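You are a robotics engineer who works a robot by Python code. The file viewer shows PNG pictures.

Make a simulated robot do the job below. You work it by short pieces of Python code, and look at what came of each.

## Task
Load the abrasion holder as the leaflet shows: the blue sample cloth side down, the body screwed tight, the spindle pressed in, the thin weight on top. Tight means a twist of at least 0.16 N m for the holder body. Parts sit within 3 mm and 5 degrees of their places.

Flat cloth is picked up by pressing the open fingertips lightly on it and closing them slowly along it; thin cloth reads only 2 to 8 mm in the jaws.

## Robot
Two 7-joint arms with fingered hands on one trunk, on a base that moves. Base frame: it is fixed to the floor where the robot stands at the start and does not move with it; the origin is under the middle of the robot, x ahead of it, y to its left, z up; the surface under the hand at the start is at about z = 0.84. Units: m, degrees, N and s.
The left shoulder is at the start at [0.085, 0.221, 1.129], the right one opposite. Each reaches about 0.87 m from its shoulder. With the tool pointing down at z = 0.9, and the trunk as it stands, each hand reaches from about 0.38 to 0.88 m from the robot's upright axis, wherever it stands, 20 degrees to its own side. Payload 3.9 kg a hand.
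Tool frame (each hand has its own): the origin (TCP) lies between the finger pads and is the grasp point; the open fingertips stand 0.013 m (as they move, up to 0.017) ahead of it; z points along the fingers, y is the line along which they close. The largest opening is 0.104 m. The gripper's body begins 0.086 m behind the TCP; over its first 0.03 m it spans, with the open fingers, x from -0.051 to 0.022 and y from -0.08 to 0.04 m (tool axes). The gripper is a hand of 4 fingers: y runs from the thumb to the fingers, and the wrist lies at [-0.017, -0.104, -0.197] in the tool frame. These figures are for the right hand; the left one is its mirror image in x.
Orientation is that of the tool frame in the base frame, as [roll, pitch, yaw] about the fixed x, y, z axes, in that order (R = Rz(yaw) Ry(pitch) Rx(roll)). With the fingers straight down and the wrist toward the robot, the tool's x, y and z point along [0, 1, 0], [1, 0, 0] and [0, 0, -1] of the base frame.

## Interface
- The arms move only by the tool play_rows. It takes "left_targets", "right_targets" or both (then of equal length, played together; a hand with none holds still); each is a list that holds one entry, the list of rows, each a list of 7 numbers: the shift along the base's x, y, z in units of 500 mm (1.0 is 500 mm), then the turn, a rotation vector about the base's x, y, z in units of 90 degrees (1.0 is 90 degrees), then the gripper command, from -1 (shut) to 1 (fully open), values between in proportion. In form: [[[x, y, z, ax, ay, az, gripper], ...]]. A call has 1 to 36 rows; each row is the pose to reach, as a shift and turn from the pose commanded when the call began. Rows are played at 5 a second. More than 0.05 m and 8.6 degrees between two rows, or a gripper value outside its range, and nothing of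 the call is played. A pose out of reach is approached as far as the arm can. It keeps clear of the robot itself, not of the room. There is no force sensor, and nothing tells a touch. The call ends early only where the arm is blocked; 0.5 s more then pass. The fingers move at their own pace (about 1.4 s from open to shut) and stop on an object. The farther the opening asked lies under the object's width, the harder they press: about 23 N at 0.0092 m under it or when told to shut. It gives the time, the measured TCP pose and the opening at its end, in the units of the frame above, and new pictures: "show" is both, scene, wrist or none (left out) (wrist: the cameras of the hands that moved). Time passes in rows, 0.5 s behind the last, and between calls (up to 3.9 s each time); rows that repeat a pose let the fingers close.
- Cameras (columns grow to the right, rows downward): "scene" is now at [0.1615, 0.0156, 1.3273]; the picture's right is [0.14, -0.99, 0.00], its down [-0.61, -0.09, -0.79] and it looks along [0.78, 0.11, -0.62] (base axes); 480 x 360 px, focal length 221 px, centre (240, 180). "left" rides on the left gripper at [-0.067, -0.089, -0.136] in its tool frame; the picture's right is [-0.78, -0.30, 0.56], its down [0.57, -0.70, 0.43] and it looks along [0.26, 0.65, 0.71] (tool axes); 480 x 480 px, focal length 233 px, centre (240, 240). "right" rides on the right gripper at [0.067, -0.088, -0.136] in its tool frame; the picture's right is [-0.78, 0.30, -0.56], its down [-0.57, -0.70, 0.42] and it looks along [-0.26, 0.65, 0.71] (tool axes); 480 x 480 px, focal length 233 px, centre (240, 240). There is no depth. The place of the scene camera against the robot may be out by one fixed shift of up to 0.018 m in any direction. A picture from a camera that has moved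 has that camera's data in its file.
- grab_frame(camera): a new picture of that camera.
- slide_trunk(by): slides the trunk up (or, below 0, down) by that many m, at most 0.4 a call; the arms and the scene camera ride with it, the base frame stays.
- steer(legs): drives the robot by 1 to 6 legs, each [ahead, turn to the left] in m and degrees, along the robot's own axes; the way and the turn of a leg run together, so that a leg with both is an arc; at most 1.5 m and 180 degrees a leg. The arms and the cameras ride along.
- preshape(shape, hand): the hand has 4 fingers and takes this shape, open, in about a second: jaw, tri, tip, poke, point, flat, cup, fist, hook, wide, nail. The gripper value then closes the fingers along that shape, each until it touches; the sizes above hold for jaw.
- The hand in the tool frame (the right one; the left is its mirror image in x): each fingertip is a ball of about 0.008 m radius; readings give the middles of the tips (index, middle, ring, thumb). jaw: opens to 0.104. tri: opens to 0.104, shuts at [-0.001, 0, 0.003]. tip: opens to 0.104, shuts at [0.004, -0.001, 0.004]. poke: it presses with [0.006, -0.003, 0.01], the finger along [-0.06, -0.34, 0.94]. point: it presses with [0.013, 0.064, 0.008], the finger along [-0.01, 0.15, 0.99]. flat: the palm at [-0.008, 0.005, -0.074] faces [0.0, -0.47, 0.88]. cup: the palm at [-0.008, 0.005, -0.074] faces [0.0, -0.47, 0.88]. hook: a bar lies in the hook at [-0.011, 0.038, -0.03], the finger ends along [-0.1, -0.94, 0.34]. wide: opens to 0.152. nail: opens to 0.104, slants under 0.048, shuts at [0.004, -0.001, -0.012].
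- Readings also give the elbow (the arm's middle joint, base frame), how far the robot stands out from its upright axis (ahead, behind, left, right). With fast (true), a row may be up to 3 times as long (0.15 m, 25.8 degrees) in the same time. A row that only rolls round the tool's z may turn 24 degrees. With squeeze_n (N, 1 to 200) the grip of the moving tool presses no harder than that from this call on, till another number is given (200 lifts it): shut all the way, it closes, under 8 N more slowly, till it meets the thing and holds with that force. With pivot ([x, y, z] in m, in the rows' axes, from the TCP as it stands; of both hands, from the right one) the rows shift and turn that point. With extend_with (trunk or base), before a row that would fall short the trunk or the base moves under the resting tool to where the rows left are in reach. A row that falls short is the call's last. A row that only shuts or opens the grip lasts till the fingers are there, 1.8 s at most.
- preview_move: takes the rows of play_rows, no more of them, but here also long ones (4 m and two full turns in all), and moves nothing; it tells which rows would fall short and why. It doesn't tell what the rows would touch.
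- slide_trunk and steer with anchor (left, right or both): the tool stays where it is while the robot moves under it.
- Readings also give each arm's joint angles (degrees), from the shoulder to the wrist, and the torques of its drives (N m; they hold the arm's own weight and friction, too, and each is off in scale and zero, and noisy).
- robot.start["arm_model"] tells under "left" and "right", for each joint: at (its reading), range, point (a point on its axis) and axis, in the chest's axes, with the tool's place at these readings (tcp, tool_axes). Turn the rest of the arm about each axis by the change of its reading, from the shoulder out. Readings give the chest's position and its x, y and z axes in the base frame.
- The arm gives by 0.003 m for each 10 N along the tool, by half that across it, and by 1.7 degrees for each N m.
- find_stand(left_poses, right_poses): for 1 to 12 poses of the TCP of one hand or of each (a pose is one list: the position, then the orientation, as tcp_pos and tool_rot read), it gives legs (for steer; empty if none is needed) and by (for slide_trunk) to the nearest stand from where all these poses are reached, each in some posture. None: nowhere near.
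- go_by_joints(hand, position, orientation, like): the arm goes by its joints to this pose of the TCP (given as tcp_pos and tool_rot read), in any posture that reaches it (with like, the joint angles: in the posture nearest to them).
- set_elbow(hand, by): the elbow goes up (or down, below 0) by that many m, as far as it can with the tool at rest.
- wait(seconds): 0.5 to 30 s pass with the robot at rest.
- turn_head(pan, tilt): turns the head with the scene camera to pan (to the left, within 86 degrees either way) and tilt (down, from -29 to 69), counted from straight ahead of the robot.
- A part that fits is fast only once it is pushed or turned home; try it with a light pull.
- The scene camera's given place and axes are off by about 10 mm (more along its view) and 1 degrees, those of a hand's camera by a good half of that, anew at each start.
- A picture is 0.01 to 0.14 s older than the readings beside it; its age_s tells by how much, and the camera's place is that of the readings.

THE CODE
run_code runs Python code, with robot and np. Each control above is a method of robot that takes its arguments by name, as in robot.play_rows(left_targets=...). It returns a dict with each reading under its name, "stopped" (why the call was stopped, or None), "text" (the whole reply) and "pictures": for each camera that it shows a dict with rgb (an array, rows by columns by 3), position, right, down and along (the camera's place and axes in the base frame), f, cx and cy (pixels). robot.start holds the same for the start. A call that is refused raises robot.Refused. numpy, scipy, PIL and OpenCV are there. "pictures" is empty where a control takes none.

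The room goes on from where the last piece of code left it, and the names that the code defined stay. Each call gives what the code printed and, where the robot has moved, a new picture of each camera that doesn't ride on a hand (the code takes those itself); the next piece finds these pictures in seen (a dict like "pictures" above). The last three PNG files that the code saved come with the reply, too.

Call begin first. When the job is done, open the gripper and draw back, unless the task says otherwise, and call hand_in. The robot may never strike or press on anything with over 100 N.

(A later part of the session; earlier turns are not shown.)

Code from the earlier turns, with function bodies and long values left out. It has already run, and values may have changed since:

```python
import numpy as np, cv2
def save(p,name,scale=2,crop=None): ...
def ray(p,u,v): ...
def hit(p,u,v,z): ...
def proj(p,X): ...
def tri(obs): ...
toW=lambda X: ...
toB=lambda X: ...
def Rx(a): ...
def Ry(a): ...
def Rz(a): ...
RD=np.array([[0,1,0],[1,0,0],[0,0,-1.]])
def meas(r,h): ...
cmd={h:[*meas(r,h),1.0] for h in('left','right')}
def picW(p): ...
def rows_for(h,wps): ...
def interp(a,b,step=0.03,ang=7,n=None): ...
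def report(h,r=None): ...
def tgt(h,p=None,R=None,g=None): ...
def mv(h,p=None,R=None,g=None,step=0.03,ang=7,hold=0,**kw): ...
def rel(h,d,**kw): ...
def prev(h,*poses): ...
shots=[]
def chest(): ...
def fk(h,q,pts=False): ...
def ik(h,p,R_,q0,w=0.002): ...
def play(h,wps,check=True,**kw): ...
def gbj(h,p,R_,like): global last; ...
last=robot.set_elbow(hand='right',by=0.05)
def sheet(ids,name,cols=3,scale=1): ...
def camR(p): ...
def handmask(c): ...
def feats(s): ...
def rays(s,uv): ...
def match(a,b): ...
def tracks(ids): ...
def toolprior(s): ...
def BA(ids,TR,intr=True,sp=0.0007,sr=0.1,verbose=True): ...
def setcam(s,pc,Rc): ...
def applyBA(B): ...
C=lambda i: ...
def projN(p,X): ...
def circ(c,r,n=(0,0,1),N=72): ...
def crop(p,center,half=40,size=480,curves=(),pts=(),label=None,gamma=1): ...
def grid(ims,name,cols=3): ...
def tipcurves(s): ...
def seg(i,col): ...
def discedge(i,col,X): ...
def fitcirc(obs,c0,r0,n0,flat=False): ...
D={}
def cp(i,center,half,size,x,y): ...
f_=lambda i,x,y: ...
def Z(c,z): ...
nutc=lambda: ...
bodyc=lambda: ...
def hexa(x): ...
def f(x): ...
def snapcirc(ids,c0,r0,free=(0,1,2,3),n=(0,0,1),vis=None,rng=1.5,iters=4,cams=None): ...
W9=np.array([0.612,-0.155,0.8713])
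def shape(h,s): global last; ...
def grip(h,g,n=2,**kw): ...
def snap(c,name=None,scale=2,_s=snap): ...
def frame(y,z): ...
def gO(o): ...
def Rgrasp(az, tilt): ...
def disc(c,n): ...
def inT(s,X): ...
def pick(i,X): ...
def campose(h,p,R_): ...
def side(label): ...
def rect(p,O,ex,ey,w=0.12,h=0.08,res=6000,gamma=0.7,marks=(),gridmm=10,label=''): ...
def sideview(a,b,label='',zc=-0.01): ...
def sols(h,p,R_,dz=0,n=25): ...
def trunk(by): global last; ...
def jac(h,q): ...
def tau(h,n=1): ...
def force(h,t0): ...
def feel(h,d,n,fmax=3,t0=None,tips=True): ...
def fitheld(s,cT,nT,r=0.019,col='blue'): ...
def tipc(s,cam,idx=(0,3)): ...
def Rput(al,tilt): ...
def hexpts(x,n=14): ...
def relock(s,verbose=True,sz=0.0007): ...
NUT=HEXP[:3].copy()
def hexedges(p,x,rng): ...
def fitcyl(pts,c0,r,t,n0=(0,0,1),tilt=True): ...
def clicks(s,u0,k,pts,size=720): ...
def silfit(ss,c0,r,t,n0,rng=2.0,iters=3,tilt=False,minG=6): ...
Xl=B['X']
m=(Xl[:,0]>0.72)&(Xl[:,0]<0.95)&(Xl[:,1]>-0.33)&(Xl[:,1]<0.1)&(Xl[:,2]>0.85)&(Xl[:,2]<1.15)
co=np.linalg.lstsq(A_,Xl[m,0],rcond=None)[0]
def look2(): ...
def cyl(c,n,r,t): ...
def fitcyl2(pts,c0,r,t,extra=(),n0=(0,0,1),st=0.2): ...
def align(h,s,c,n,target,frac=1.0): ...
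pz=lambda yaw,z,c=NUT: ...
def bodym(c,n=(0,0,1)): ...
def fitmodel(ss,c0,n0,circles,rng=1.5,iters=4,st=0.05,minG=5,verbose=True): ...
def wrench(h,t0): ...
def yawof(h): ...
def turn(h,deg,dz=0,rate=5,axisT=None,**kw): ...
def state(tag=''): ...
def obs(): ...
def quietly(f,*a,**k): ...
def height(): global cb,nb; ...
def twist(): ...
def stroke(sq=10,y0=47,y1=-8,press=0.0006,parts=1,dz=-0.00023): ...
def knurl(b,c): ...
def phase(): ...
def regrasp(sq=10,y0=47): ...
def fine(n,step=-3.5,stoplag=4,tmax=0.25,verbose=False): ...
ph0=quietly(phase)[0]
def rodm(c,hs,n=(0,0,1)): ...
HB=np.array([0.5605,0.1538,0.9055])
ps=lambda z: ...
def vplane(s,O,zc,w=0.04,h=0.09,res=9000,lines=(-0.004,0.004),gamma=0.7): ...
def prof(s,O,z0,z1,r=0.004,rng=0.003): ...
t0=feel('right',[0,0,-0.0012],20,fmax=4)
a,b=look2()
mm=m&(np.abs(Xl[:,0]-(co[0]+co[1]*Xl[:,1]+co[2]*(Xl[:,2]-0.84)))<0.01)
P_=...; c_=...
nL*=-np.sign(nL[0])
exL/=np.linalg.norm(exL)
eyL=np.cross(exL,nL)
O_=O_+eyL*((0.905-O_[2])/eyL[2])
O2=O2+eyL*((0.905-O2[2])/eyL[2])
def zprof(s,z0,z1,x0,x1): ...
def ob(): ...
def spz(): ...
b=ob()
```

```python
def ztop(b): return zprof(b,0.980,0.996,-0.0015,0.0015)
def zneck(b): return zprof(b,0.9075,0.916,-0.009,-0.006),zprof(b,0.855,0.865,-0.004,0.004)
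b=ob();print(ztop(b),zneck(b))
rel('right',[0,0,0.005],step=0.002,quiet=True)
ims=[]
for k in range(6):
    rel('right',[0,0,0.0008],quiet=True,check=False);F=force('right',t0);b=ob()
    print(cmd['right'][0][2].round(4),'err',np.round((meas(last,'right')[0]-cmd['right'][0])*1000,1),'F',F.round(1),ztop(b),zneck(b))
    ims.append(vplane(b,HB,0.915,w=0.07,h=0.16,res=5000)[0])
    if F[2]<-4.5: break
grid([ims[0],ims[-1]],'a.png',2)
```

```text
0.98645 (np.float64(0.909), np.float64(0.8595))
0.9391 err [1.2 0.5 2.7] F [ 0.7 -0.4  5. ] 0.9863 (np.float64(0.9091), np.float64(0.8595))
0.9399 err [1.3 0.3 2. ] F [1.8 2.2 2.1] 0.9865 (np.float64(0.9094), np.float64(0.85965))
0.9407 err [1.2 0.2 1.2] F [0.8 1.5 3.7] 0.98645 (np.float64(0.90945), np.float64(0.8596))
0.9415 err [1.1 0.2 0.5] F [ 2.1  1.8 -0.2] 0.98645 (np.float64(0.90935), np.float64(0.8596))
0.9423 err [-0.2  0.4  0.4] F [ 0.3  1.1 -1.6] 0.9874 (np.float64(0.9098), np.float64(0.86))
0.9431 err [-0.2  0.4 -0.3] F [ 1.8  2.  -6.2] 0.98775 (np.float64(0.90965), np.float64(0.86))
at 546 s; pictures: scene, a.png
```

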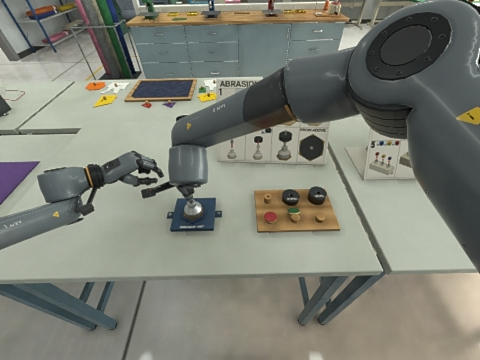

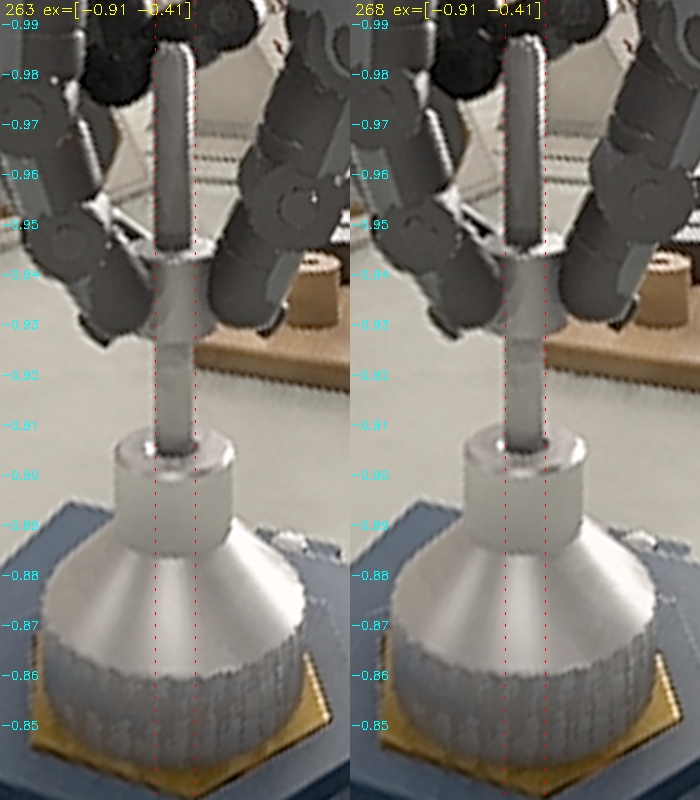

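```python
rel('right',[0,0,0.9333-cmd['right'][0][2]],step=0.0012,quiet=True,check=False,hold=1);b=ob()
print(force('right',t0).round(1),ztop(b),zneck(b))
rel('right',[0,0,0.0058],step=0.002,quiet=True,check=False)
grip('right',gO(0.036),n=3);b=ob();print(ztop(b),zneck(b))
rel('right',[0,0,0.075],step=0.012,hold=1)
a,b=look2();print(ztop(b),zneck(b))
print('R',prof(a,HB,0.965,0.978),prof(a,HB,0.955,0.965))
print('L',prof(b,HB,0.912,0.920),prof(b,HB,0.950,0.960),prof(b,HB,0.972,0.982),prof(b,HB,0.895,0.902,0.012,0.002))
grid([vplane(s,HB,0.925,w=0.07,h=0.16,res=5000)[0] for s in(a,b)],'a.png',2)
```

```text
[ 2.4 -0.8 13.3] 0.9863 (np.float64(0.9093), np.float64(0.85955))
g -0.308 open 0.0353 [[0.0087, 0.0259, 0.0039], [-0.0115, 0.0263, 0.0039], [-0.0302, -0.0074, -0.0535], [-0.0003, -0.0265, 0.003]]
0.98835 (np.float64(0.90965), np.float64(0.86015))
right t 553.3 pos [0.5571 0.155  1.0158] err mm [-0.5  1.1  1.7] deg [-0.01  0.05  0.01] open 0.0353 q [117.8, 22.7, -109.7, 79.3, -92.3, 42.9, -111.0] 
shot 271 right
shot 272 left
relock 271 [ 0.2523 -1.4539 -0.095 ] n 35 mad 0.09
relock 272 [ 0.0223 -0.5873 -0.0056] n 25 mad 0.15
0.9865 (np.float64(0.9097), np.float64(0.8601))
R (array([-0.2466, -0.9691,  0.    ]), array([-0.05,  7.7 ])) (array([-0.2466, -0.9691,  0.    ]), array([-0. ,  7.9]))
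L (array([-0.9113, -0.4117,  0.    ]), array([-0.4,  7.7])) (array([-0.9113, -0.4117,  0.    ]), array([-0.63,  7.65])) (array([-0.9113, -0.4117,  0.    ]), array([-0.88,  7.15])) (array([-0.9113, -0.4117,  0.    ]), array([-0.4, 23.8]))
at 553 s; pictures: scene, a.png
```

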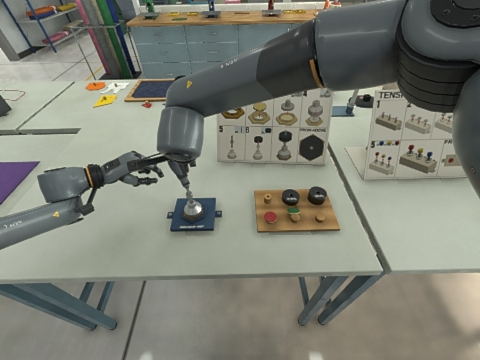

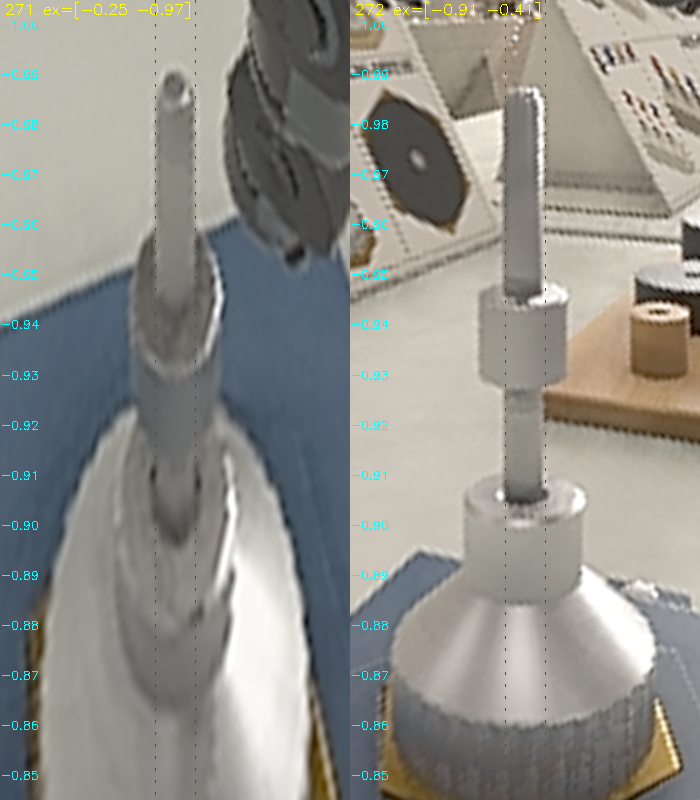

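```python
cW_=np.array([-0.0005,-0.0005,0.0036]);Rw=Rz(-45)@RD
pw=lambda z:Z(W9,z)-Rw@cW_
mv('right',[0.57,0.10,1.03],Rz(15)@RD)
mv('right',[0.59,-0.08,1.02],Rz(-20)@RD,g=gO(0.072))
mv('right',pw(0.96),Rw,hold=1);sa=snap('right')
mv('right',pw(0.905),Rw,step=0.015,hold=1);sb=snap('right')
for s in(sa,sb):
    print((s['tool'][0]-s['cmd'][0])*1000);snapcirc([s['id']],W9,0.0279,free=(0,1),rng=2.5);snapcirc([s['id']],W9,0.0048,free=(0,1,3),rng=2)
WM=lambda c,n=np.array([0,0,1.]):[circ(c,0.0279,n),circ(c-0.0193*n,0.0279,n),circ(c,0.0048,n)]
foot=lambda s:[circ(Z(s['tool'][0]+s['tool'][1]@np.array(s['tips'][i]),0.864),0.009) for i in(0,1,3)]
grid([crop(s['c'],W9,90,630,WM(W9)+foot(s)+[circ(*D['green'][:3])],gamma=0.8) for s in(sa,sb)],'a.png',2);print(last['right_fingertips'])
```

```text
right t 554.2 pos [0.5712 0.1001 1.0306] err mm [1.2 0.1 0.6] deg [ 0.05 -0.19  0.1 ] open 0.0353 q [118.1, 31.1, -110.8, 84.4, -90.9, 44.3, -111.7] 
right t 556.0 pos [ 0.591  -0.0788  1.0217] err mm [1.  1.2 1.7] deg [ 0.15 -0.16 -0.1 ] open 0.0722 q [123.0, 45.6, -123.7, 95.5, -94.5, 53.7, -85.0] 
right t 557.4 pos [ 0.6119 -0.1532  0.965 ] err mm [-0.8  1.8  1.4] deg [-0.21  0.07 -0.1 ] open 0.0722 q [114.3, 43.2, -126.4, 86.6, -94.4, 62.0, -69.6] 
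shot 273 right
right t 558.7 pos [ 0.6132 -0.1545  0.9106] err mm [0.5 0.5 2. ] deg [-0.21  0.07  0.  ] open 0.0722 q [108.3, 38.7, -127.2, 83.1, -97.9, 58.9, -65.6] 
shot 274 right
[-1.06    1.8679  1.1641]
circle [ 0.6118 -0.1559  0.8713  0.0279] n 59 mad 0.19
circle [ 0.6115 -0.1565  0.8713  0.0052] n 60 mad 0.25
[0.6958 0.7499 1.7909]
circle [ 0.6121 -0.1558  0.8713  0.0279] n 49 mad 0.24
circle [ 0.6113 -0.1562  0.8713  0.0047] n 60 mad 0.23
[[0.0114, 0.0434, 0.0044], [-0.0106, 0.0445, 0.0041], [-0.0302, -0.0074, -0.0535], [-0.0013, -0.0451, 0.003]]
at 559 s; pictures: scene, a.png
```

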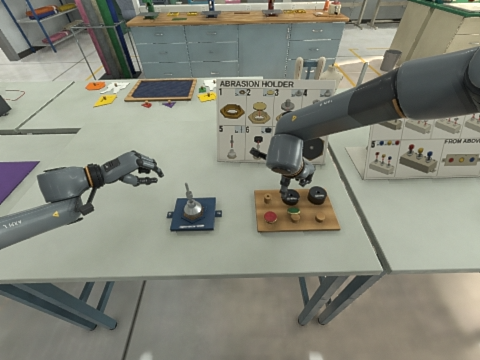

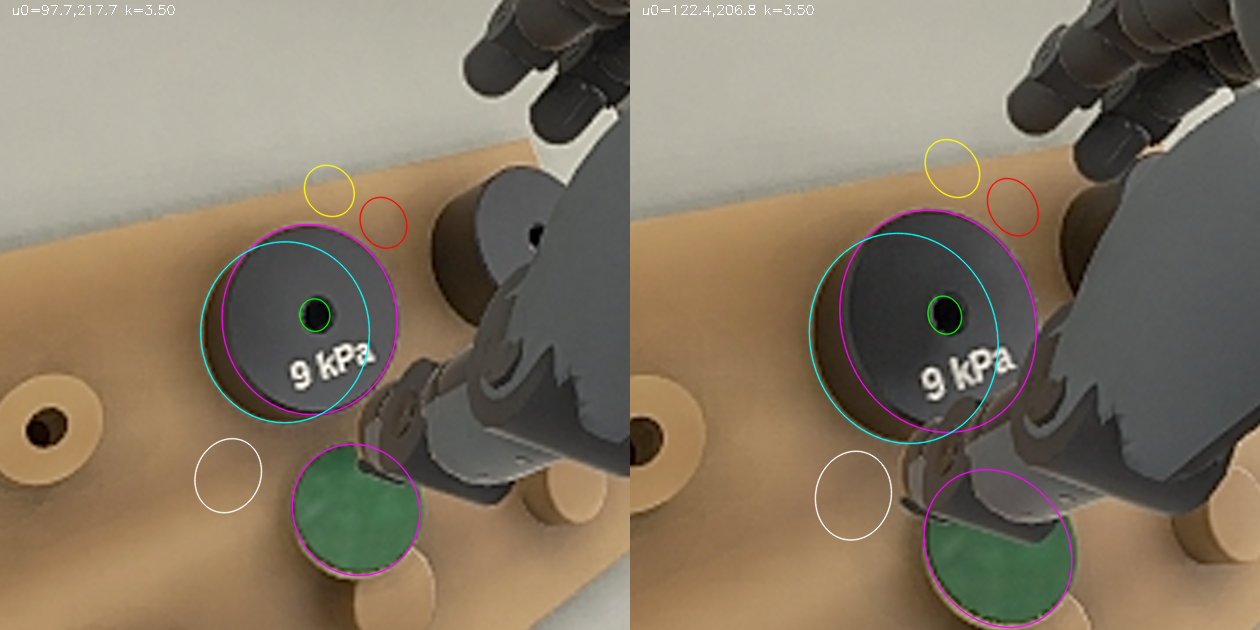

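```python
W9=np.array([0.612,-0.1556,0.8713])
mv('right',pw(0.8645)-[0.0002,0.0012,0.0015],Rw,step=0.01,hold=1);s0=snap('right')
x=snapcirc([s0['id']],W9,0.0279,free=(0,1),rng=2);print(inT(s0,x[:3]),(s0['tool'][0]-s0['cmd'][0])*1000)
grip('right',gO(0.062));t0=tau('right')
grip('right',-1,n=2,squeeze_n=20);s1=snap('right')
rel('right',[0,0,0.02],step=0.005,hold=1);s2=snap('right');print(force('right',t0),last['right_fingertips'])
X2=W9+[0,0,0.019]
grid([crop(s0['c'],W9,70,480,WM(W9),gamma=0.7),crop(s1['c'],W9,70,480,WM(W9),gamma=0.7),crop(s2['c'],X2,70,480,WM(X2),gamma=0.7)],'a.png',3)
```

```text
right t 560.3 pos [ 0.6128 -0.155   0.8677] err mm [0.3 1.8 1.1] deg [-0.21  0.07  0.  ] open 0.0722 q [101.8, 36.9, -124.8, 79.8, -102.9, 58.8, -63.3] 
shot 275 right
circle [ 0.6119 -0.1566  0.8713  0.0279] n 35 mad 0.37
[-0.0021  0.0003 -0.0035] [0.6903 1.848  1.1507]
g 0.192 open 0.0619 [[0.0099, 0.0387, 0.0041], [-0.0112, 0.0377, 0.0043], [-0.0302, -0.0074, -0.0535], [0.0002, -0.0402, 0.0022]]
g -1 open 0.0464 [[0.0103, 0.0296, 0.0032], [-0.0113, 0.0303, 0.0045], [-0.0298, -0.0073, -0.057], [0.0003, -0.0335, 0.003]]
shot 276 right
right t 563.8 pos [ 0.6131 -0.1562  0.887 ] err mm [0.6 0.6 0.4] deg [-0.21  0.07  0.  ] open 0.0447 q [104.0, 38.8, -124.3, 81.7, -101.8, 59.9, -64.6] 
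shot 277 right
[ 0.2762 -0.0797 -4.9381] [[0.0103, 0.0296, 0.0032], [-0.0113, 0.0303, 0.0045], [-0.0296, -0.0052, -0.064], [0.0003, -0.0335, 0.003]]
at 564 s; pictures: scene, a.png
```

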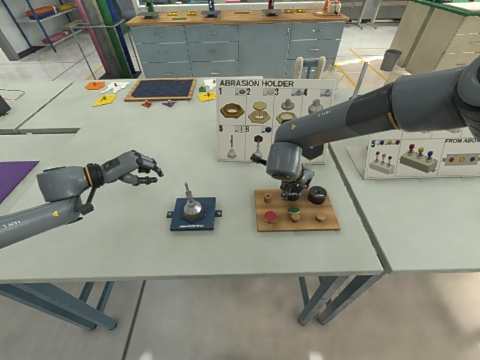

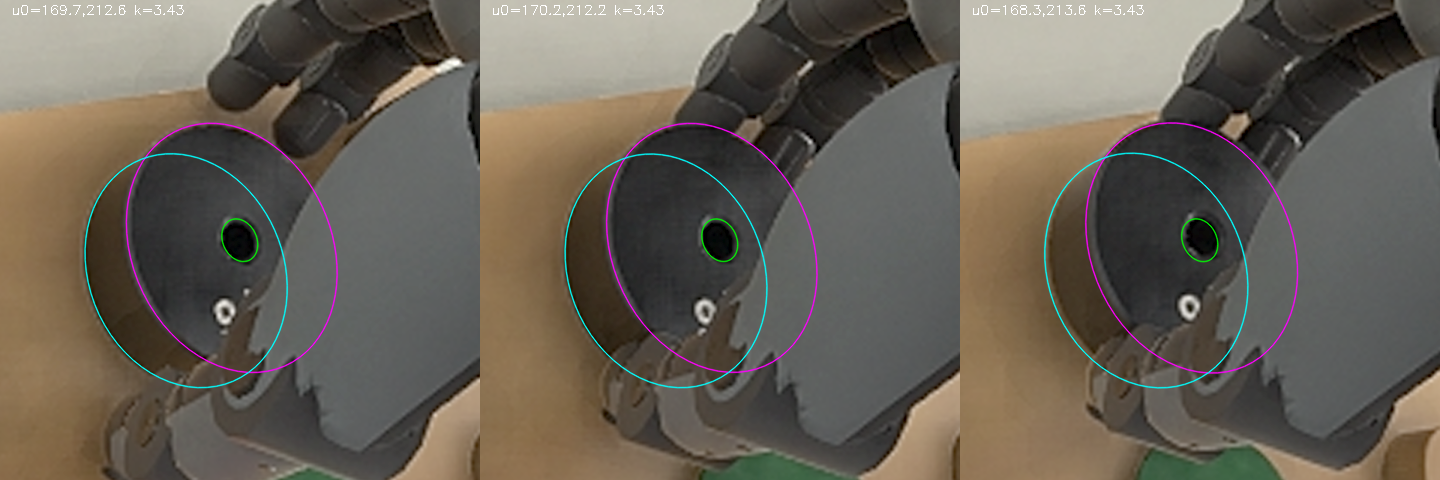

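```python
rel('right',[0,0,0.05],step=0.012)
Rw2=Rz(15)@RD
mv('right',[0.59,-0.03,1.03],Rz(-10)@RD,step=0.02,ang=5)
wT=np.array([-0.0012,-0.0003,-0.0033])
ST=np.array([0.5610,0.1538,0.987])
mv('right',Z(ST,1.03)-Rw2@wT,Rw2,step=0.02,ang=5)
mv('right',Z(ST,1.018)-Rw2@wT-[0,0.001,0.0005],Rw2,step=0.006,hold=1)
a,b=look2();pt,Rt=a['tool'];cw=pt+Rt@wT;print(last['right_fingertips'])
grid([crop(s['c'],Z(ST,1.0),85,720,WM(cw)+[circ(ST,0.004)],gamma=0.6) for s in(a,b)],'a.png',2)
save(a,'b.png',1.5)
```

```text
right t 565.2 pos [ 0.6134 -0.1563  0.9375] err mm [0.9 0.5 0.9] deg [-0.21  0.07  0.  ] open 0.0447 q [109.0, 43.3, -122.9, 85.4, -99.2, 62.9, -68.2] 
right t 567.3 pos [ 0.5915 -0.0285  1.0307] err mm [1.5 1.5 0.7] deg [0.12 0.08 0.2 ] open 0.0447 q [118.0, 44.8, -114.1, 93.1, -97.0, 55.2, -93.8] 
right t 569.9 pos [0.5611 0.1557 1.0275] err mm [0.1 0.7 0.8] deg [-0.1  -0.03  0.  ] open 0.0446 q [114.7, 23.0, -103.9, 76.7, -93.1, 50.7, -110.8] 
right t 571.0 pos [0.5597 0.1553 1.0162] err mm [-1.2  1.2  2. ] deg [-0.  0.  0.] open 0.0446 q [114.0, 22.4, -104.6, 76.7, -94.3, 49.8, -109.5] 
shot 278 right
shot 279 left
relock 278 [ 0.1787 -0.7619  0.0064] n 34 mad 0.11
relock 279 [-0.0677 -0.5968 -0.0047] n 25 mad 0.16
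[[0.0103, 0.0296, 0.0032], [-0.0113, 0.0303, 0.0045], [-0.0296, -0.0052, -0.064], [0.0003, -0.0335, 0.003]]
at 571 s; pictures: scene, a.png, b.png
```

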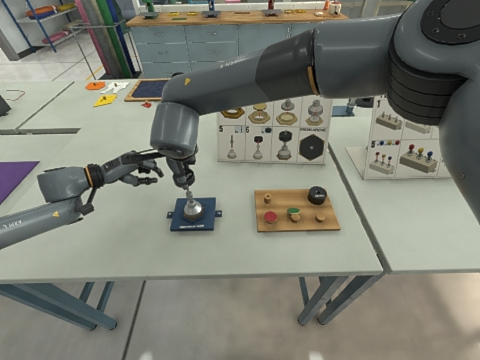

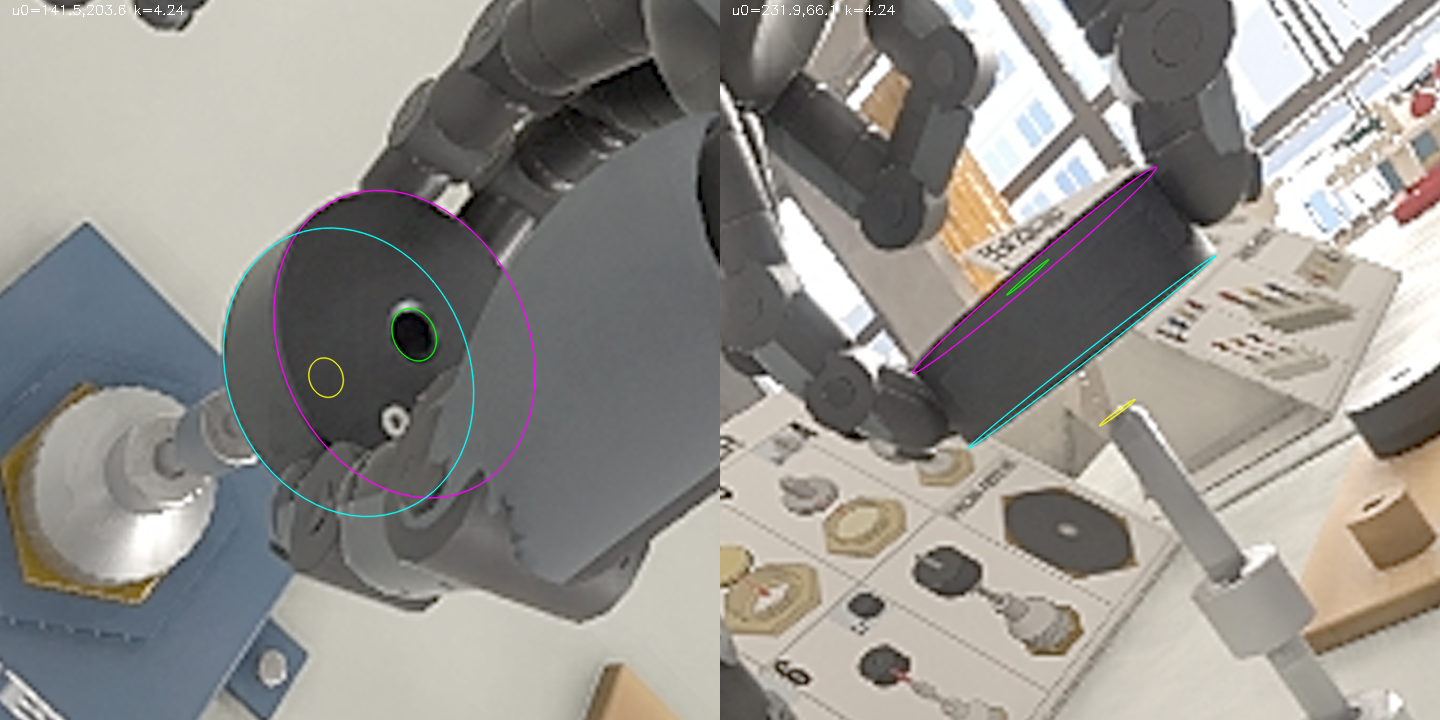

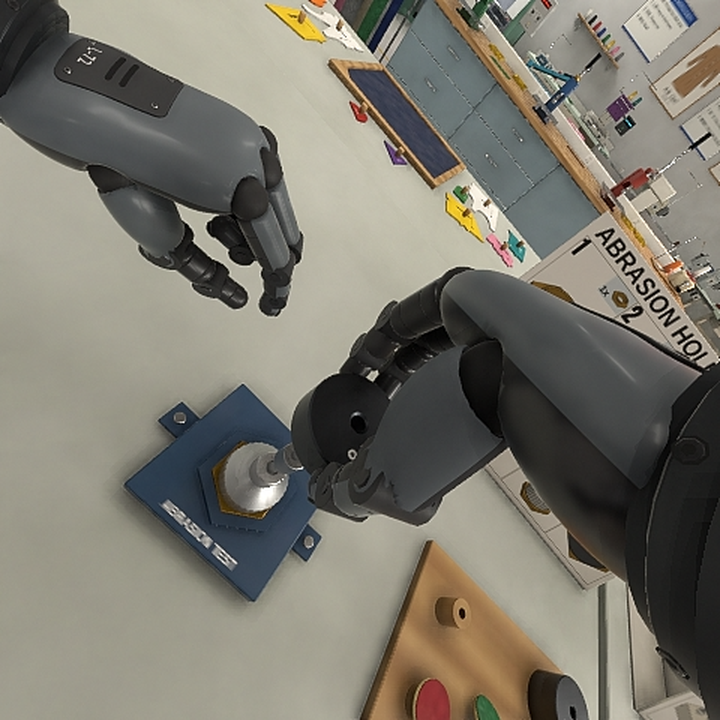

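```python
WC=[(0,0.0279,'all','r'),(-0.0193,0.0279,'near','r'),(0,0.0279,'near','l'),(-0.0193,0.0279,'all','l'),(0,0.005,'all','r')]
def wfit(a,b,cw,nw):
    cw,nw=fitmodel([a,b],cw,nw,WC,st=0.1);bot=cw-0.0193*nw
    print('bottom-ST mm',(bot-ST)*1000,'L weight',prof(b,ST,bot[2]+0.001,bot[2]+0.004,0.0279,0.003)[1],'L rod',prof(b,ST,0.965,0.980)[1],prof(b,ST,0.950,0.958)[1],'collar',prof(b,ST,0.932,0.942,0.009,0.002)[1],'R rod',prof(a,ST,0.912,0.92)[1],prof(a,ST,0.93,0.94,0.009,0.002)[1])
    return cw,nw,bot
cw,nw,bot=wfit(a,b,cw,np.array([0,0,1.]))
wT=inT(a,cw);nT=a['tool'][1].T@nw
p_,R_=align('right',a,bot,nw,Z(ST,0.9905),0.9)
mv('right',p_,R_,step=0.003,hold=1)
a,b=look2();pt,Rt=a['tool'];cw,nw,bot=wfit(a,b,pt+Rt@wT,Rt@nT)
grid([vplane(s,ST,0.975,w=0.08,h=0.10,res=7000,lines=(-0.0279,-0.004,0.004,0.0279),gamma=0.6)[0] for s in(a,b)],'a.png',2)
grid([crop(s['c'],Z(ST,1.0),75,600,WM(cw,nw)+[circ(ST,0.004)],gamma=0.6) for s in(a,b)],'b.png',2)
```

```text
model rel nut mm [ -0.56  -0.3  159.22] n [ 0.0274 -0.0524  0.9982] pts 192 mad 0.32
bottom-ST mm [-1.2878  0.4932 12.4331] L weight [ 1.2 56.5] L rod [-0.25  7.2 ] [0.02 7.65] collar [ 0.12 17.75] R rod [-0.  12.8] [-0.7 16.6]
right t 572.6 pos [0.561  0.1556 1.0059] err mm [-0.9  1.3  0.7] deg [0.25 0.14 0.11] open 0.0437 q [114.4, 20.1, -105.6, 75.5, -95.7, 50.9, -108.7] 
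shot 280 right
shot 281 left
relock 280 [ 0.2403 -0.3073 -0.2133] n 38 mad 0.15
relock 281 [ 0.0097 -0.5789 -0.0115] n 24 mad 0.11
model rel nut mm [  1.43   0.7  150.13] n [ 0.0164 -0.0173  0.9997] pts 162 mad 0.32
bottom-ST mm [0.917  0.8202 3.3146] L weight [-1.72 55.65] L rod [-0.25  7.2 ] [0.05 7.7 ] collar [ 0.1 17.7] R rod [ 0.05 13.9 ] [-0.68 16.65]
at 573 s; pictures: scene, a.png, b.png
```

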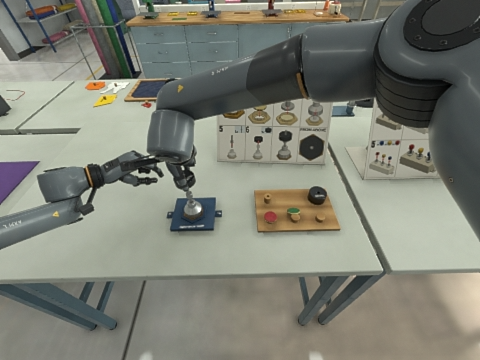

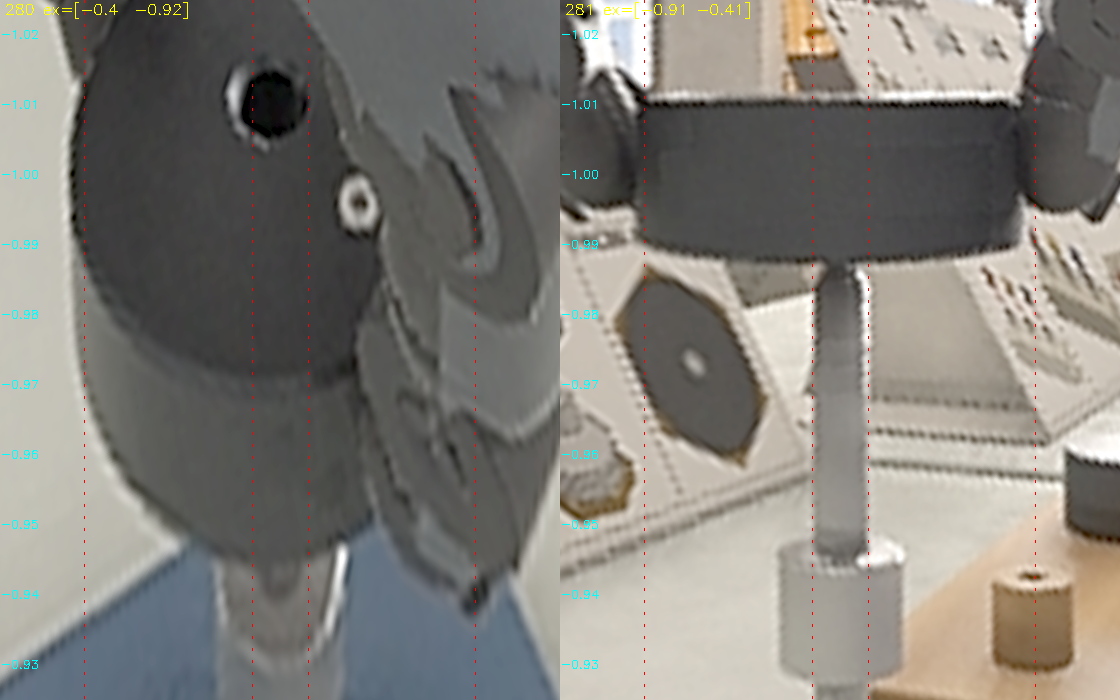

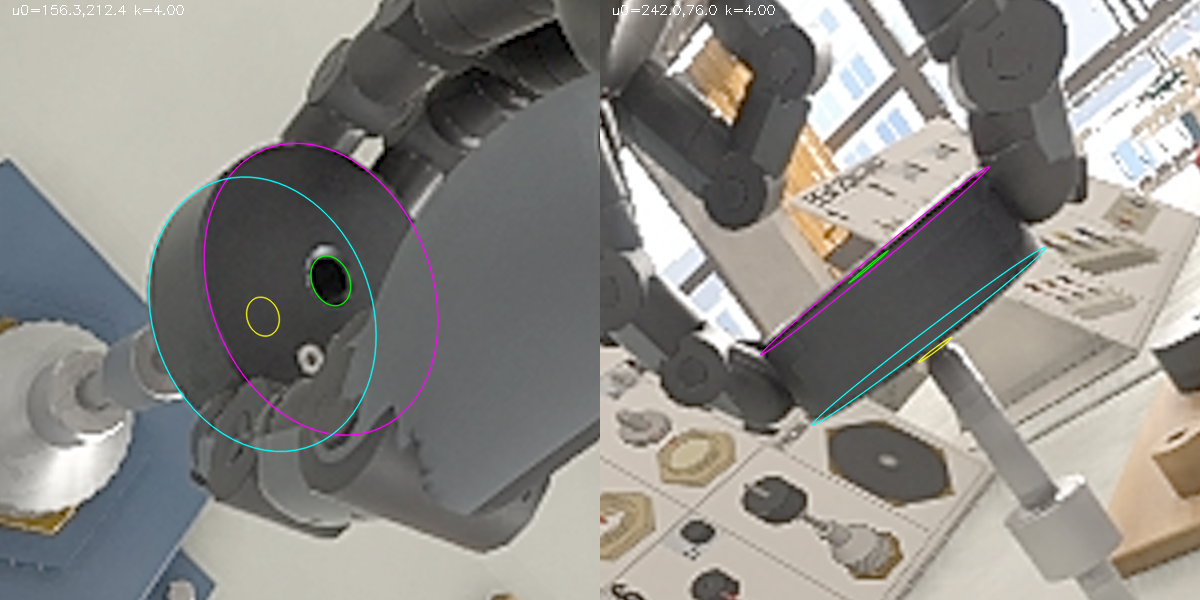

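```python
print(b['c']['position'])
p_,R_=align('right',a,np.array([ST[0]+0.0013,ST[1]+0.0003,0.9905]),np.array([-0.019,0.044,1]),Z(ST,0.9905))
mv('right',p_,R_,step=0.003,hold=1)
a,b=look2()
print('L weight',prof(b,ST,0.992,0.995,0.0279,0.003)[1],'L rod',prof(b,ST,0.965,0.980)[1],prof(b,ST,0.950,0.958)[1])
x=snapcirc([a['id']],Z(ST,1.0097),0.0279,free=(0,1),rng=2);print((x[:2]-ST[:2])*1000)
grid([vplane(s,ST,0.975,w=0.08,h=0.10,res=7000,lines=(-0.0279,-0.004,0.004,0.0279),gamma=0.6)[0] for s in(a,b)],'a.png',2)
grid([crop(s['c'],Z(ST,1.0),65,700,WM(Z(ST,1.0097)),gamma=0.6) for s in(a,b)],'b.png',2)
```

```text
[0.469  0.3563 1.0061]
right t 573.4 pos [0.559  0.1554 1.0068] err mm [-1.8  2.1  1.5] deg [-0.4   0.17  0.1 ] open 0.0435 q [113.7, 21.7, -105.2, 76.8, -95.4, 49.5, -108.3] 
shot 282 right
shot 283 left
relock 282 [ 0.5845 -0.649  -0.0705] n 35 mad 0.13
relock 283 [-0.1571 -0.0296  0.0118] n 22 mad 0.17
L weight [ 0.95 55.5 ] L rod [-0.28  7.15] [-0.   7.7]
circle [0.56   0.1538 1.0097 0.0279] n 30 mad 0.42
[-0.9977  0.0448]
at 573 s; pictures: scene, a.png, b.png
```

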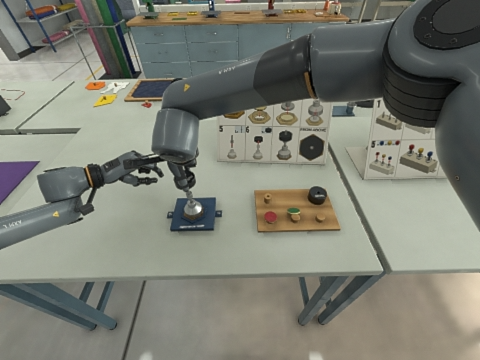

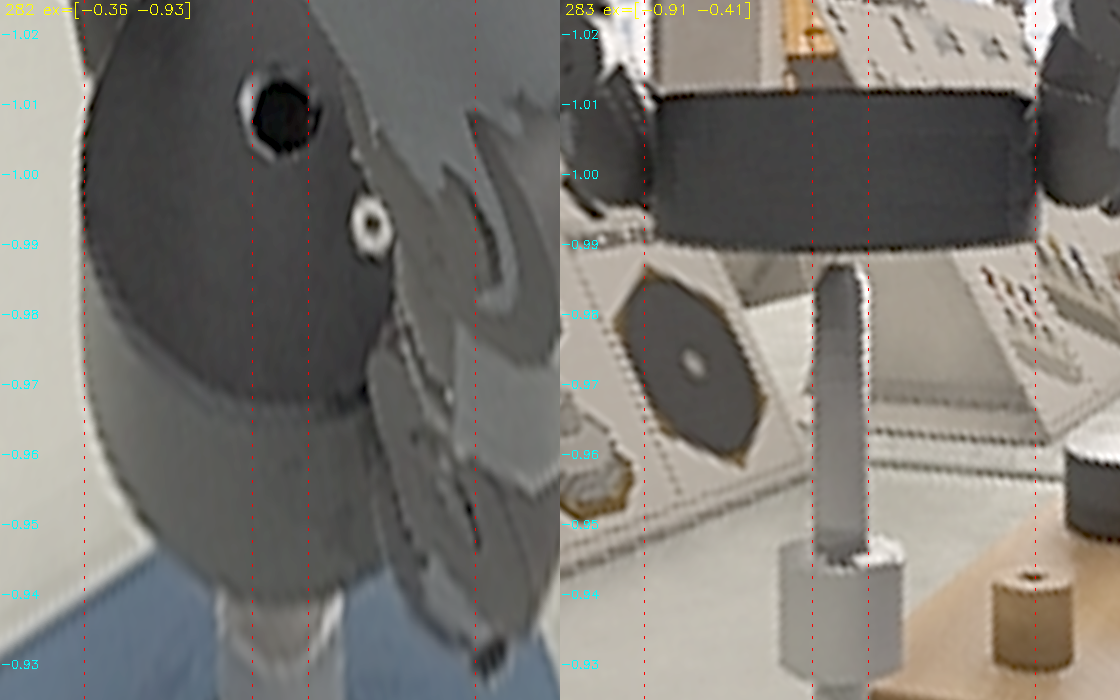

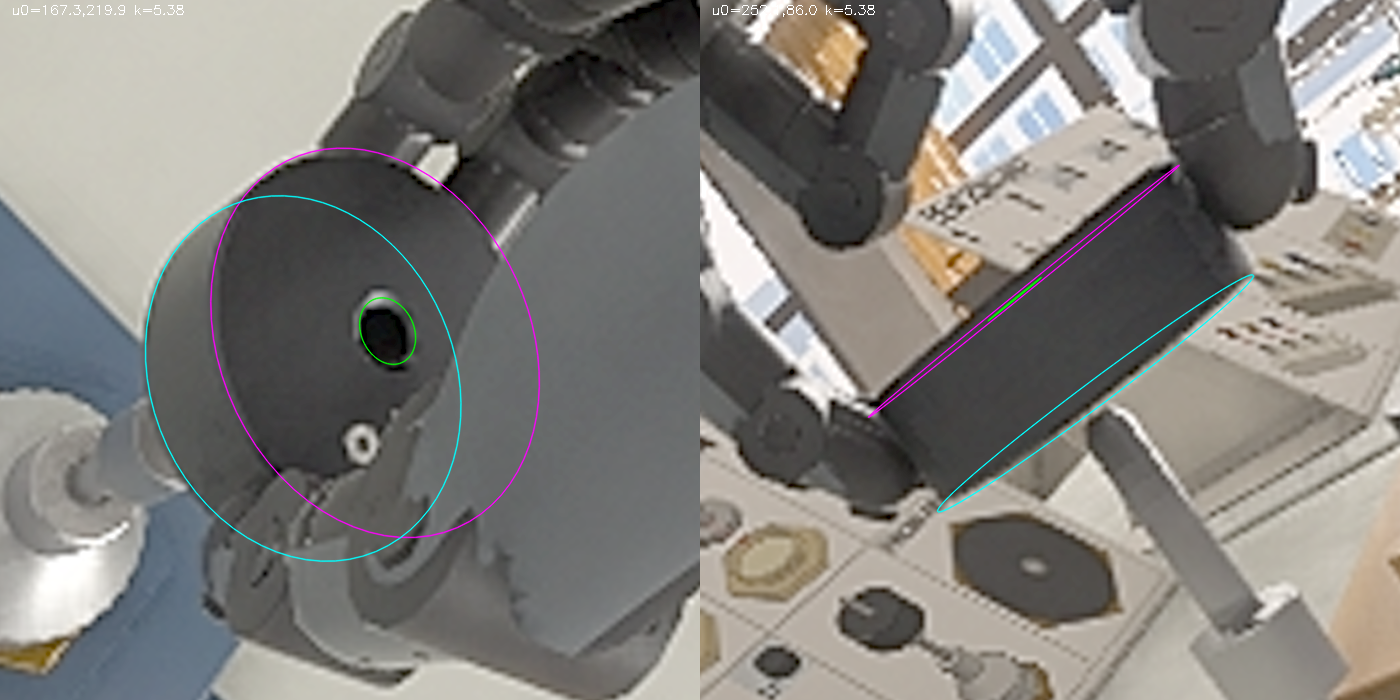

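```python
rel('right',[0.0008,0,-0.002],hold=1)
b=ob();print('L weight',prof(b,ST,0.990,0.993,0.0279,0.003)[1])
t0=feel('right',[0,0,-0.0015],10,fmax=3)
a,b=look2()
grid([vplane(s,ST,0.975,w=0.08,h=0.10,res=7000,lines=(-0.0279,-0.004,0.004,0.0279),gamma=0.6)[0] for s in(a,b)],'a.png',2)
```

```text
right t 573.9 pos [0.561  0.1542 1.0038] err mm [-0.7  0.8  0.5] deg [-0.4   0.17  0.1 ] open 0.0435 q [113.4, 21.6, -105.3, 76.6, -95.6, 49.4, -108.4] 
L weight [-0.92 58.15]
cmd [0.5617 0.1533 1.0018] err [0.5 0.7 2.6] F [-0. -0. -0.] dtau [0. 0. 0. 0. 0. 0. 0.] [ 10.3  29.6   3.2   1.3 -33.4   2.4]
cmd [0.5617 0.1533 1.0003] err [-0.7  1.9  2.1] F [-1.2 -0.8  1.3] dtau [-0.37  0.09 -0.26  0.17 -0.19 -0.14  0.06] [ 10.3  29.6   3.2   0.6 -33.    3.3]
cmd [0.5617 0.1533 0.9988] err [0.3 0.5 1.9] F [-1.  -0.6  0.9] dtau [-0.16  0.23 -0.28  0.22 -0.17 -0.15  0.06] [ 10.3  29.6   3.2   0.6 -33.    3.3]
cmd [0.5617 0.1533 0.9973] err [-1.4 -0.3  2.2] F [-0.5  0.4  0.8] dtau [-0.55  0.75 -0.47  0.55 -0.14  0.02  0.02] [ 10.3  29.6   3.2   0.6 -33.    3.3]
cmd [0.5617 0.1533 0.9958] err [ 1.   1.5 -0.7] F [ 0.2  0.5 -0.7] dtau [ 0.72  0.05 -0.17  0.56 -0.18  0.07  0.07] [ 10.3  29.6   3.2   0.6 -33.    3.3]
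cmd [0.5617 0.1533 0.9943] err [1.2 1.9 0.3] F [-1.1 -0.8  1.5] dtau [-0.5  -0.03 -0.33  0.01 -0.1  -0.15  0.02] [ 10.3  29.6   3.2   0.6 -33.    3.3]
cmd [0.5617 0.1533 0.9928] err [-1.2  0.6  1.7] F [-0.9 -0.1  0.7] dtau [-0.17  0.57 -0.43  0.42 -0.2  -0.08  0.04] [ 10.3  29.6   3.2   0.6 -33.    3.3]
cmd [0.5617 0.1533 0.9913] err [0.4 3.4 1. ] F [-1.3 -0.5  1.2] dtau [-0.22  0.22 -0.51  0.22 -0.24 -0.1   0.05] [ 10.3  29.6   3.2   0.6 -33.    3.3]
cmd [0.5617 0.1533 0.9898] err [0.1 1.6 1.7] F [-0.5  0.7 -0.1] dtau [ 0.21  0.86 -0.63  0.47 -0.19  0.03  0.04] [ 10.3  29.6   3.2   0.6 -33.    3.3]
cmd [0.5617 0.1533 0.9883] err [0.3 1.6 0.9] F [-1.1  0.7  0.9] dtau [-0.5   1.02 -0.76  0.51 -0.3   0.09  0.03] [ 10.3  29.6   3.2  -0.2 -34.3   3.1]
shot 285 right
shot 286 left
relock 285 [ 0.177  -0.8239 -0.0763] n 36 mad 0.12
relock 286 [-0.2216 -0.282   0.0119] n 24 mad 0.14
at 579 s; pictures: scene, a.png
```

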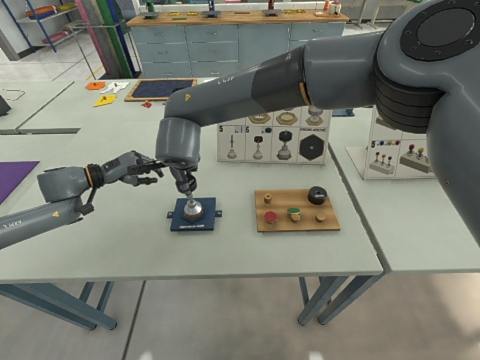

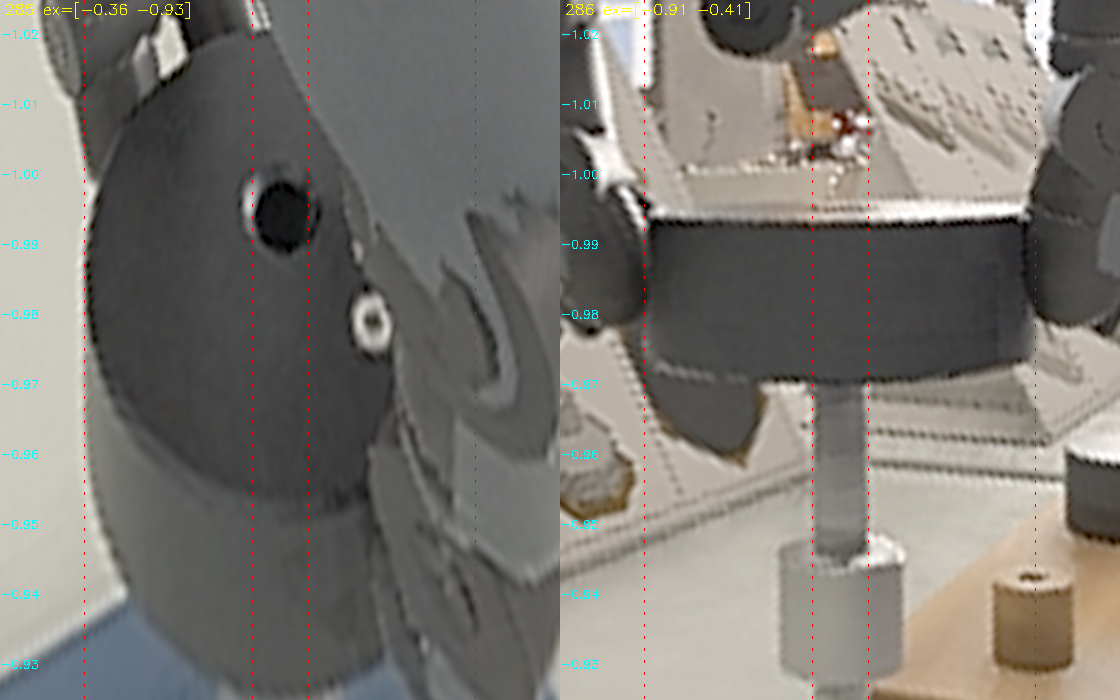

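```python
t0=feel('right',[0,0,-0.003],8,fmax=3.5,t0=t0,tips=False)
t0=feel('right',[0,0,-0.001],8,fmax=4.5,t0=t0,tips=False)
a,b=look2()
grid([vplane(s,ST,0.955,w=0.08,h=0.10,res=7000,lines=(-0.0279,-0.004,0.004,0.0279),gamma=0.6)[0] for s in(a,b)],'a.png',2)
```

```text
cmd [0.5617 0.1533 0.9853] err [1.  0.6 1.9] F [-1.   1.1  0.9] dtau [-0.61  1.08 -0.86  0.29 -0.27  0.2   0.02] 
cmd [0.5617 0.1533 0.9823] err [-0.4  0.9  2. ] F [-0.8  0.7  2.1] dtau [-0.93 -0.02 -0.97  0.36 -0.21  0.24  0.01] 
cmd [0.5617 0.1533 0.9793] err [-2.   0.3  0.6] F [ 0.1  1.5 -0.2] dtau [ 0.18  0.87 -0.9   0.89 -0.2   0.19  0.01] 
cmd [0.5617 0.1533 0.9763] err [0.5 0.4 1.1] F [-1.1  0.6  1.5] dtau [-0.37  0.25 -1.01  0.36 -0.32  0.17  0.03] 
cmd [0.5617 0.1533 0.9733] err [-0.3  0.8  0.6] F [-1.   0.8  1.4] dtau [-0.67  0.87 -0.98  0.51 -0.27  0.13 -0.03] 
cmd [0.5617 0.1533 0.9703] err [-0.4  0.4  2.1] F [-0.4  0.3  1.4] dtau [-0.51  0.05 -0.69  0.74 -0.18  0.08  0.04] 
cmd [0.5617 0.1533 0.9673] err [-1.   1.   0.8] F [-0.9 -0.3  1.1] dtau [-0.09 -0.01 -0.55  0.39 -0.21 -0.04  0.05] 
cmd [0.5617 0.1533 0.9643] err [-0.4  1.2  0.8] F [-0.6  1.2  0.5] dtau [-0.32  0.91 -0.8   0.58 -0.26  0.19  0.02] 
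cmd [0.5617 0.1533 0.9633] err [-0.4  0.5  1.3] F [-1.1  1.4  1. ] dtau [-0.64  1.07 -1.11  0.11 -0.26  0.27 -0.04] 
cmd [0.5617 0.1533 0.9623] err [ 0.1 -0.7  0.5] F [-1.9  1.   2.1] dtau [-0.61  0.38 -1.34  0.05 -0.48  0.33  0.01] 
cmd [0.5617 0.1533 0.9613] err [ 0.2 -0.6  1.4] F [-0.8  1.8  1.1] dtau [-0.32  0.43 -1.31  0.35 -0.37  0.44 -0.02] 
cmd [0.5617 0.1533 0.9603] err [ 0.2 -0.4  1.6] F [-0.7  1.5  2.3] dtau [-0.97  0.15 -1.5   0.73 -0.3   0.4  -0.01] 
cmd [0.5617 0.1533 0.9593] err [ 0.6 -0.   2.4] F [-1.   0.7  4.2] dtau [-2.1  -0.34 -1.53  0.62 -0.17  0.34 -0.03] 
cmd [0.5617 0.1533 0.9583] err [ 0.5 -0.1  3.4] F [-0.   1.5  3.3] dtau [-1.68 -0.07 -1.73  1.43 -0.16  0.38 -0.02] 
cmd [0.5617 0.1533 0.9573] err [ 0.4 -0.2  4.2] F [-0.4  1.9  7.3] dtau [-3.95 -0.54 -2.81  1.84 -0.09  0.63 -0.05] 
shot 287 right
shot 288 left
relock 287 [-0.0857 -0.0643 -0.0941] n 37 mad 0.09
relock 288 [-0.4235 -0.5608  0.0019] n 25 mad 0.09
at 587 s; pictures: scene, a.png
```

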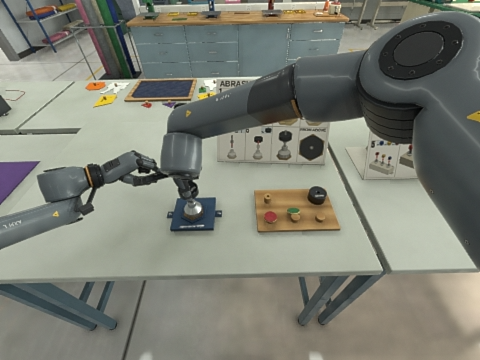

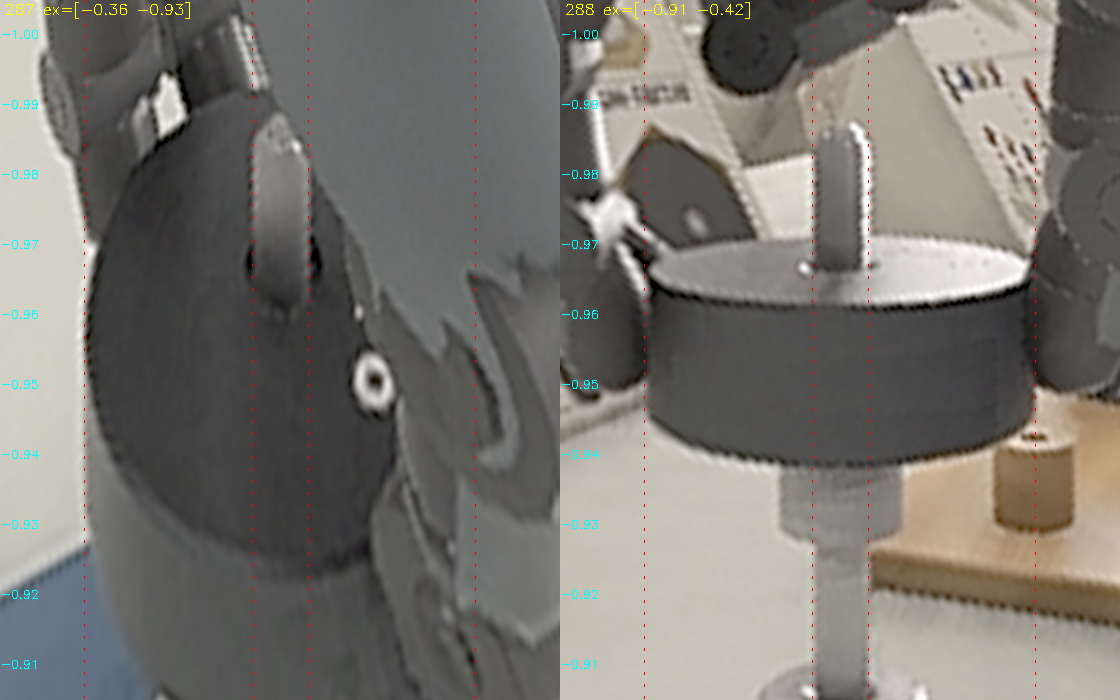

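```python
rel('right',[0,0.0003,0.0016],quiet=True)
grip('right',gO(0.075),n=3)
rel('right',[0,0,0.07],step=0.012,hold=1)
mv('right',[0.57,0.06,1.05],Rz(15)@RD,g=1.0,hold=1)
a,b=look2()
x=snapcirc([a['id'],b['id']],Z(ST,0.966),0.0279,free=(0,1,2),rng=1.5);print((x[:3]-NUT)*1000)
print(ztop(b),zneck(b),'knurl vs. tight',quietly(phase)[0]-ph0)
grid([vplane(b,ST,0.92,w=0.10,h=0.17,res=4500,lines=(),gamma=0.7)[0],cv2.resize(crop(a['c'],Z(ST,0.92),90,765),(450,765)) if False else crop(a['c'],Z(ST,0.92),110,765)[:,157:607]],'a.png',2)
save(b,'b.png',1.6)
```

```text
g 0.442 open 0.0769 [[0.0109, 0.0446, 0.0054], [-0.0116, 0.0447, 0.0046], [-0.0297, -0.0068, -0.0542], [-0.0001, -0.0463, 0.003]]
right t 591.5 pos [0.5609 0.1544 1.0291] err mm [-0.8  0.8  0.2] deg [-0.25  0.    0.01] open 0.0769 q [115.2, 23.0, -104.2, 76.7, -93.1, 50.7, -110.7] 
right t 593.3 pos [0.5713 0.0605 1.0522] err mm [1.3 0.5 2.2] deg [0.19 0.05 0.  ] open 0.1039 q [115.2, 40.8, -105.9, 90.2, -93.9, 47.9, -115.3] 
shot 289 right
shot 290 left
relock 289 [-0.6751  0.0721 -0.0675] n 33 mad 0.14
relock 290 [ 0.0975 -1.5642  0.0343] n 23 mad 0.13
circle [0.5608 0.153  0.9668 0.0279] n 106 mad 0.23
[ -0.0309  -0.5346 107.3002]
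0.98635 (np.float64(0.90945), np.float64(0.85975)) knurl vs. tight -10.965756055125304
at 593 s; pictures: scene, a.png, b.png
```

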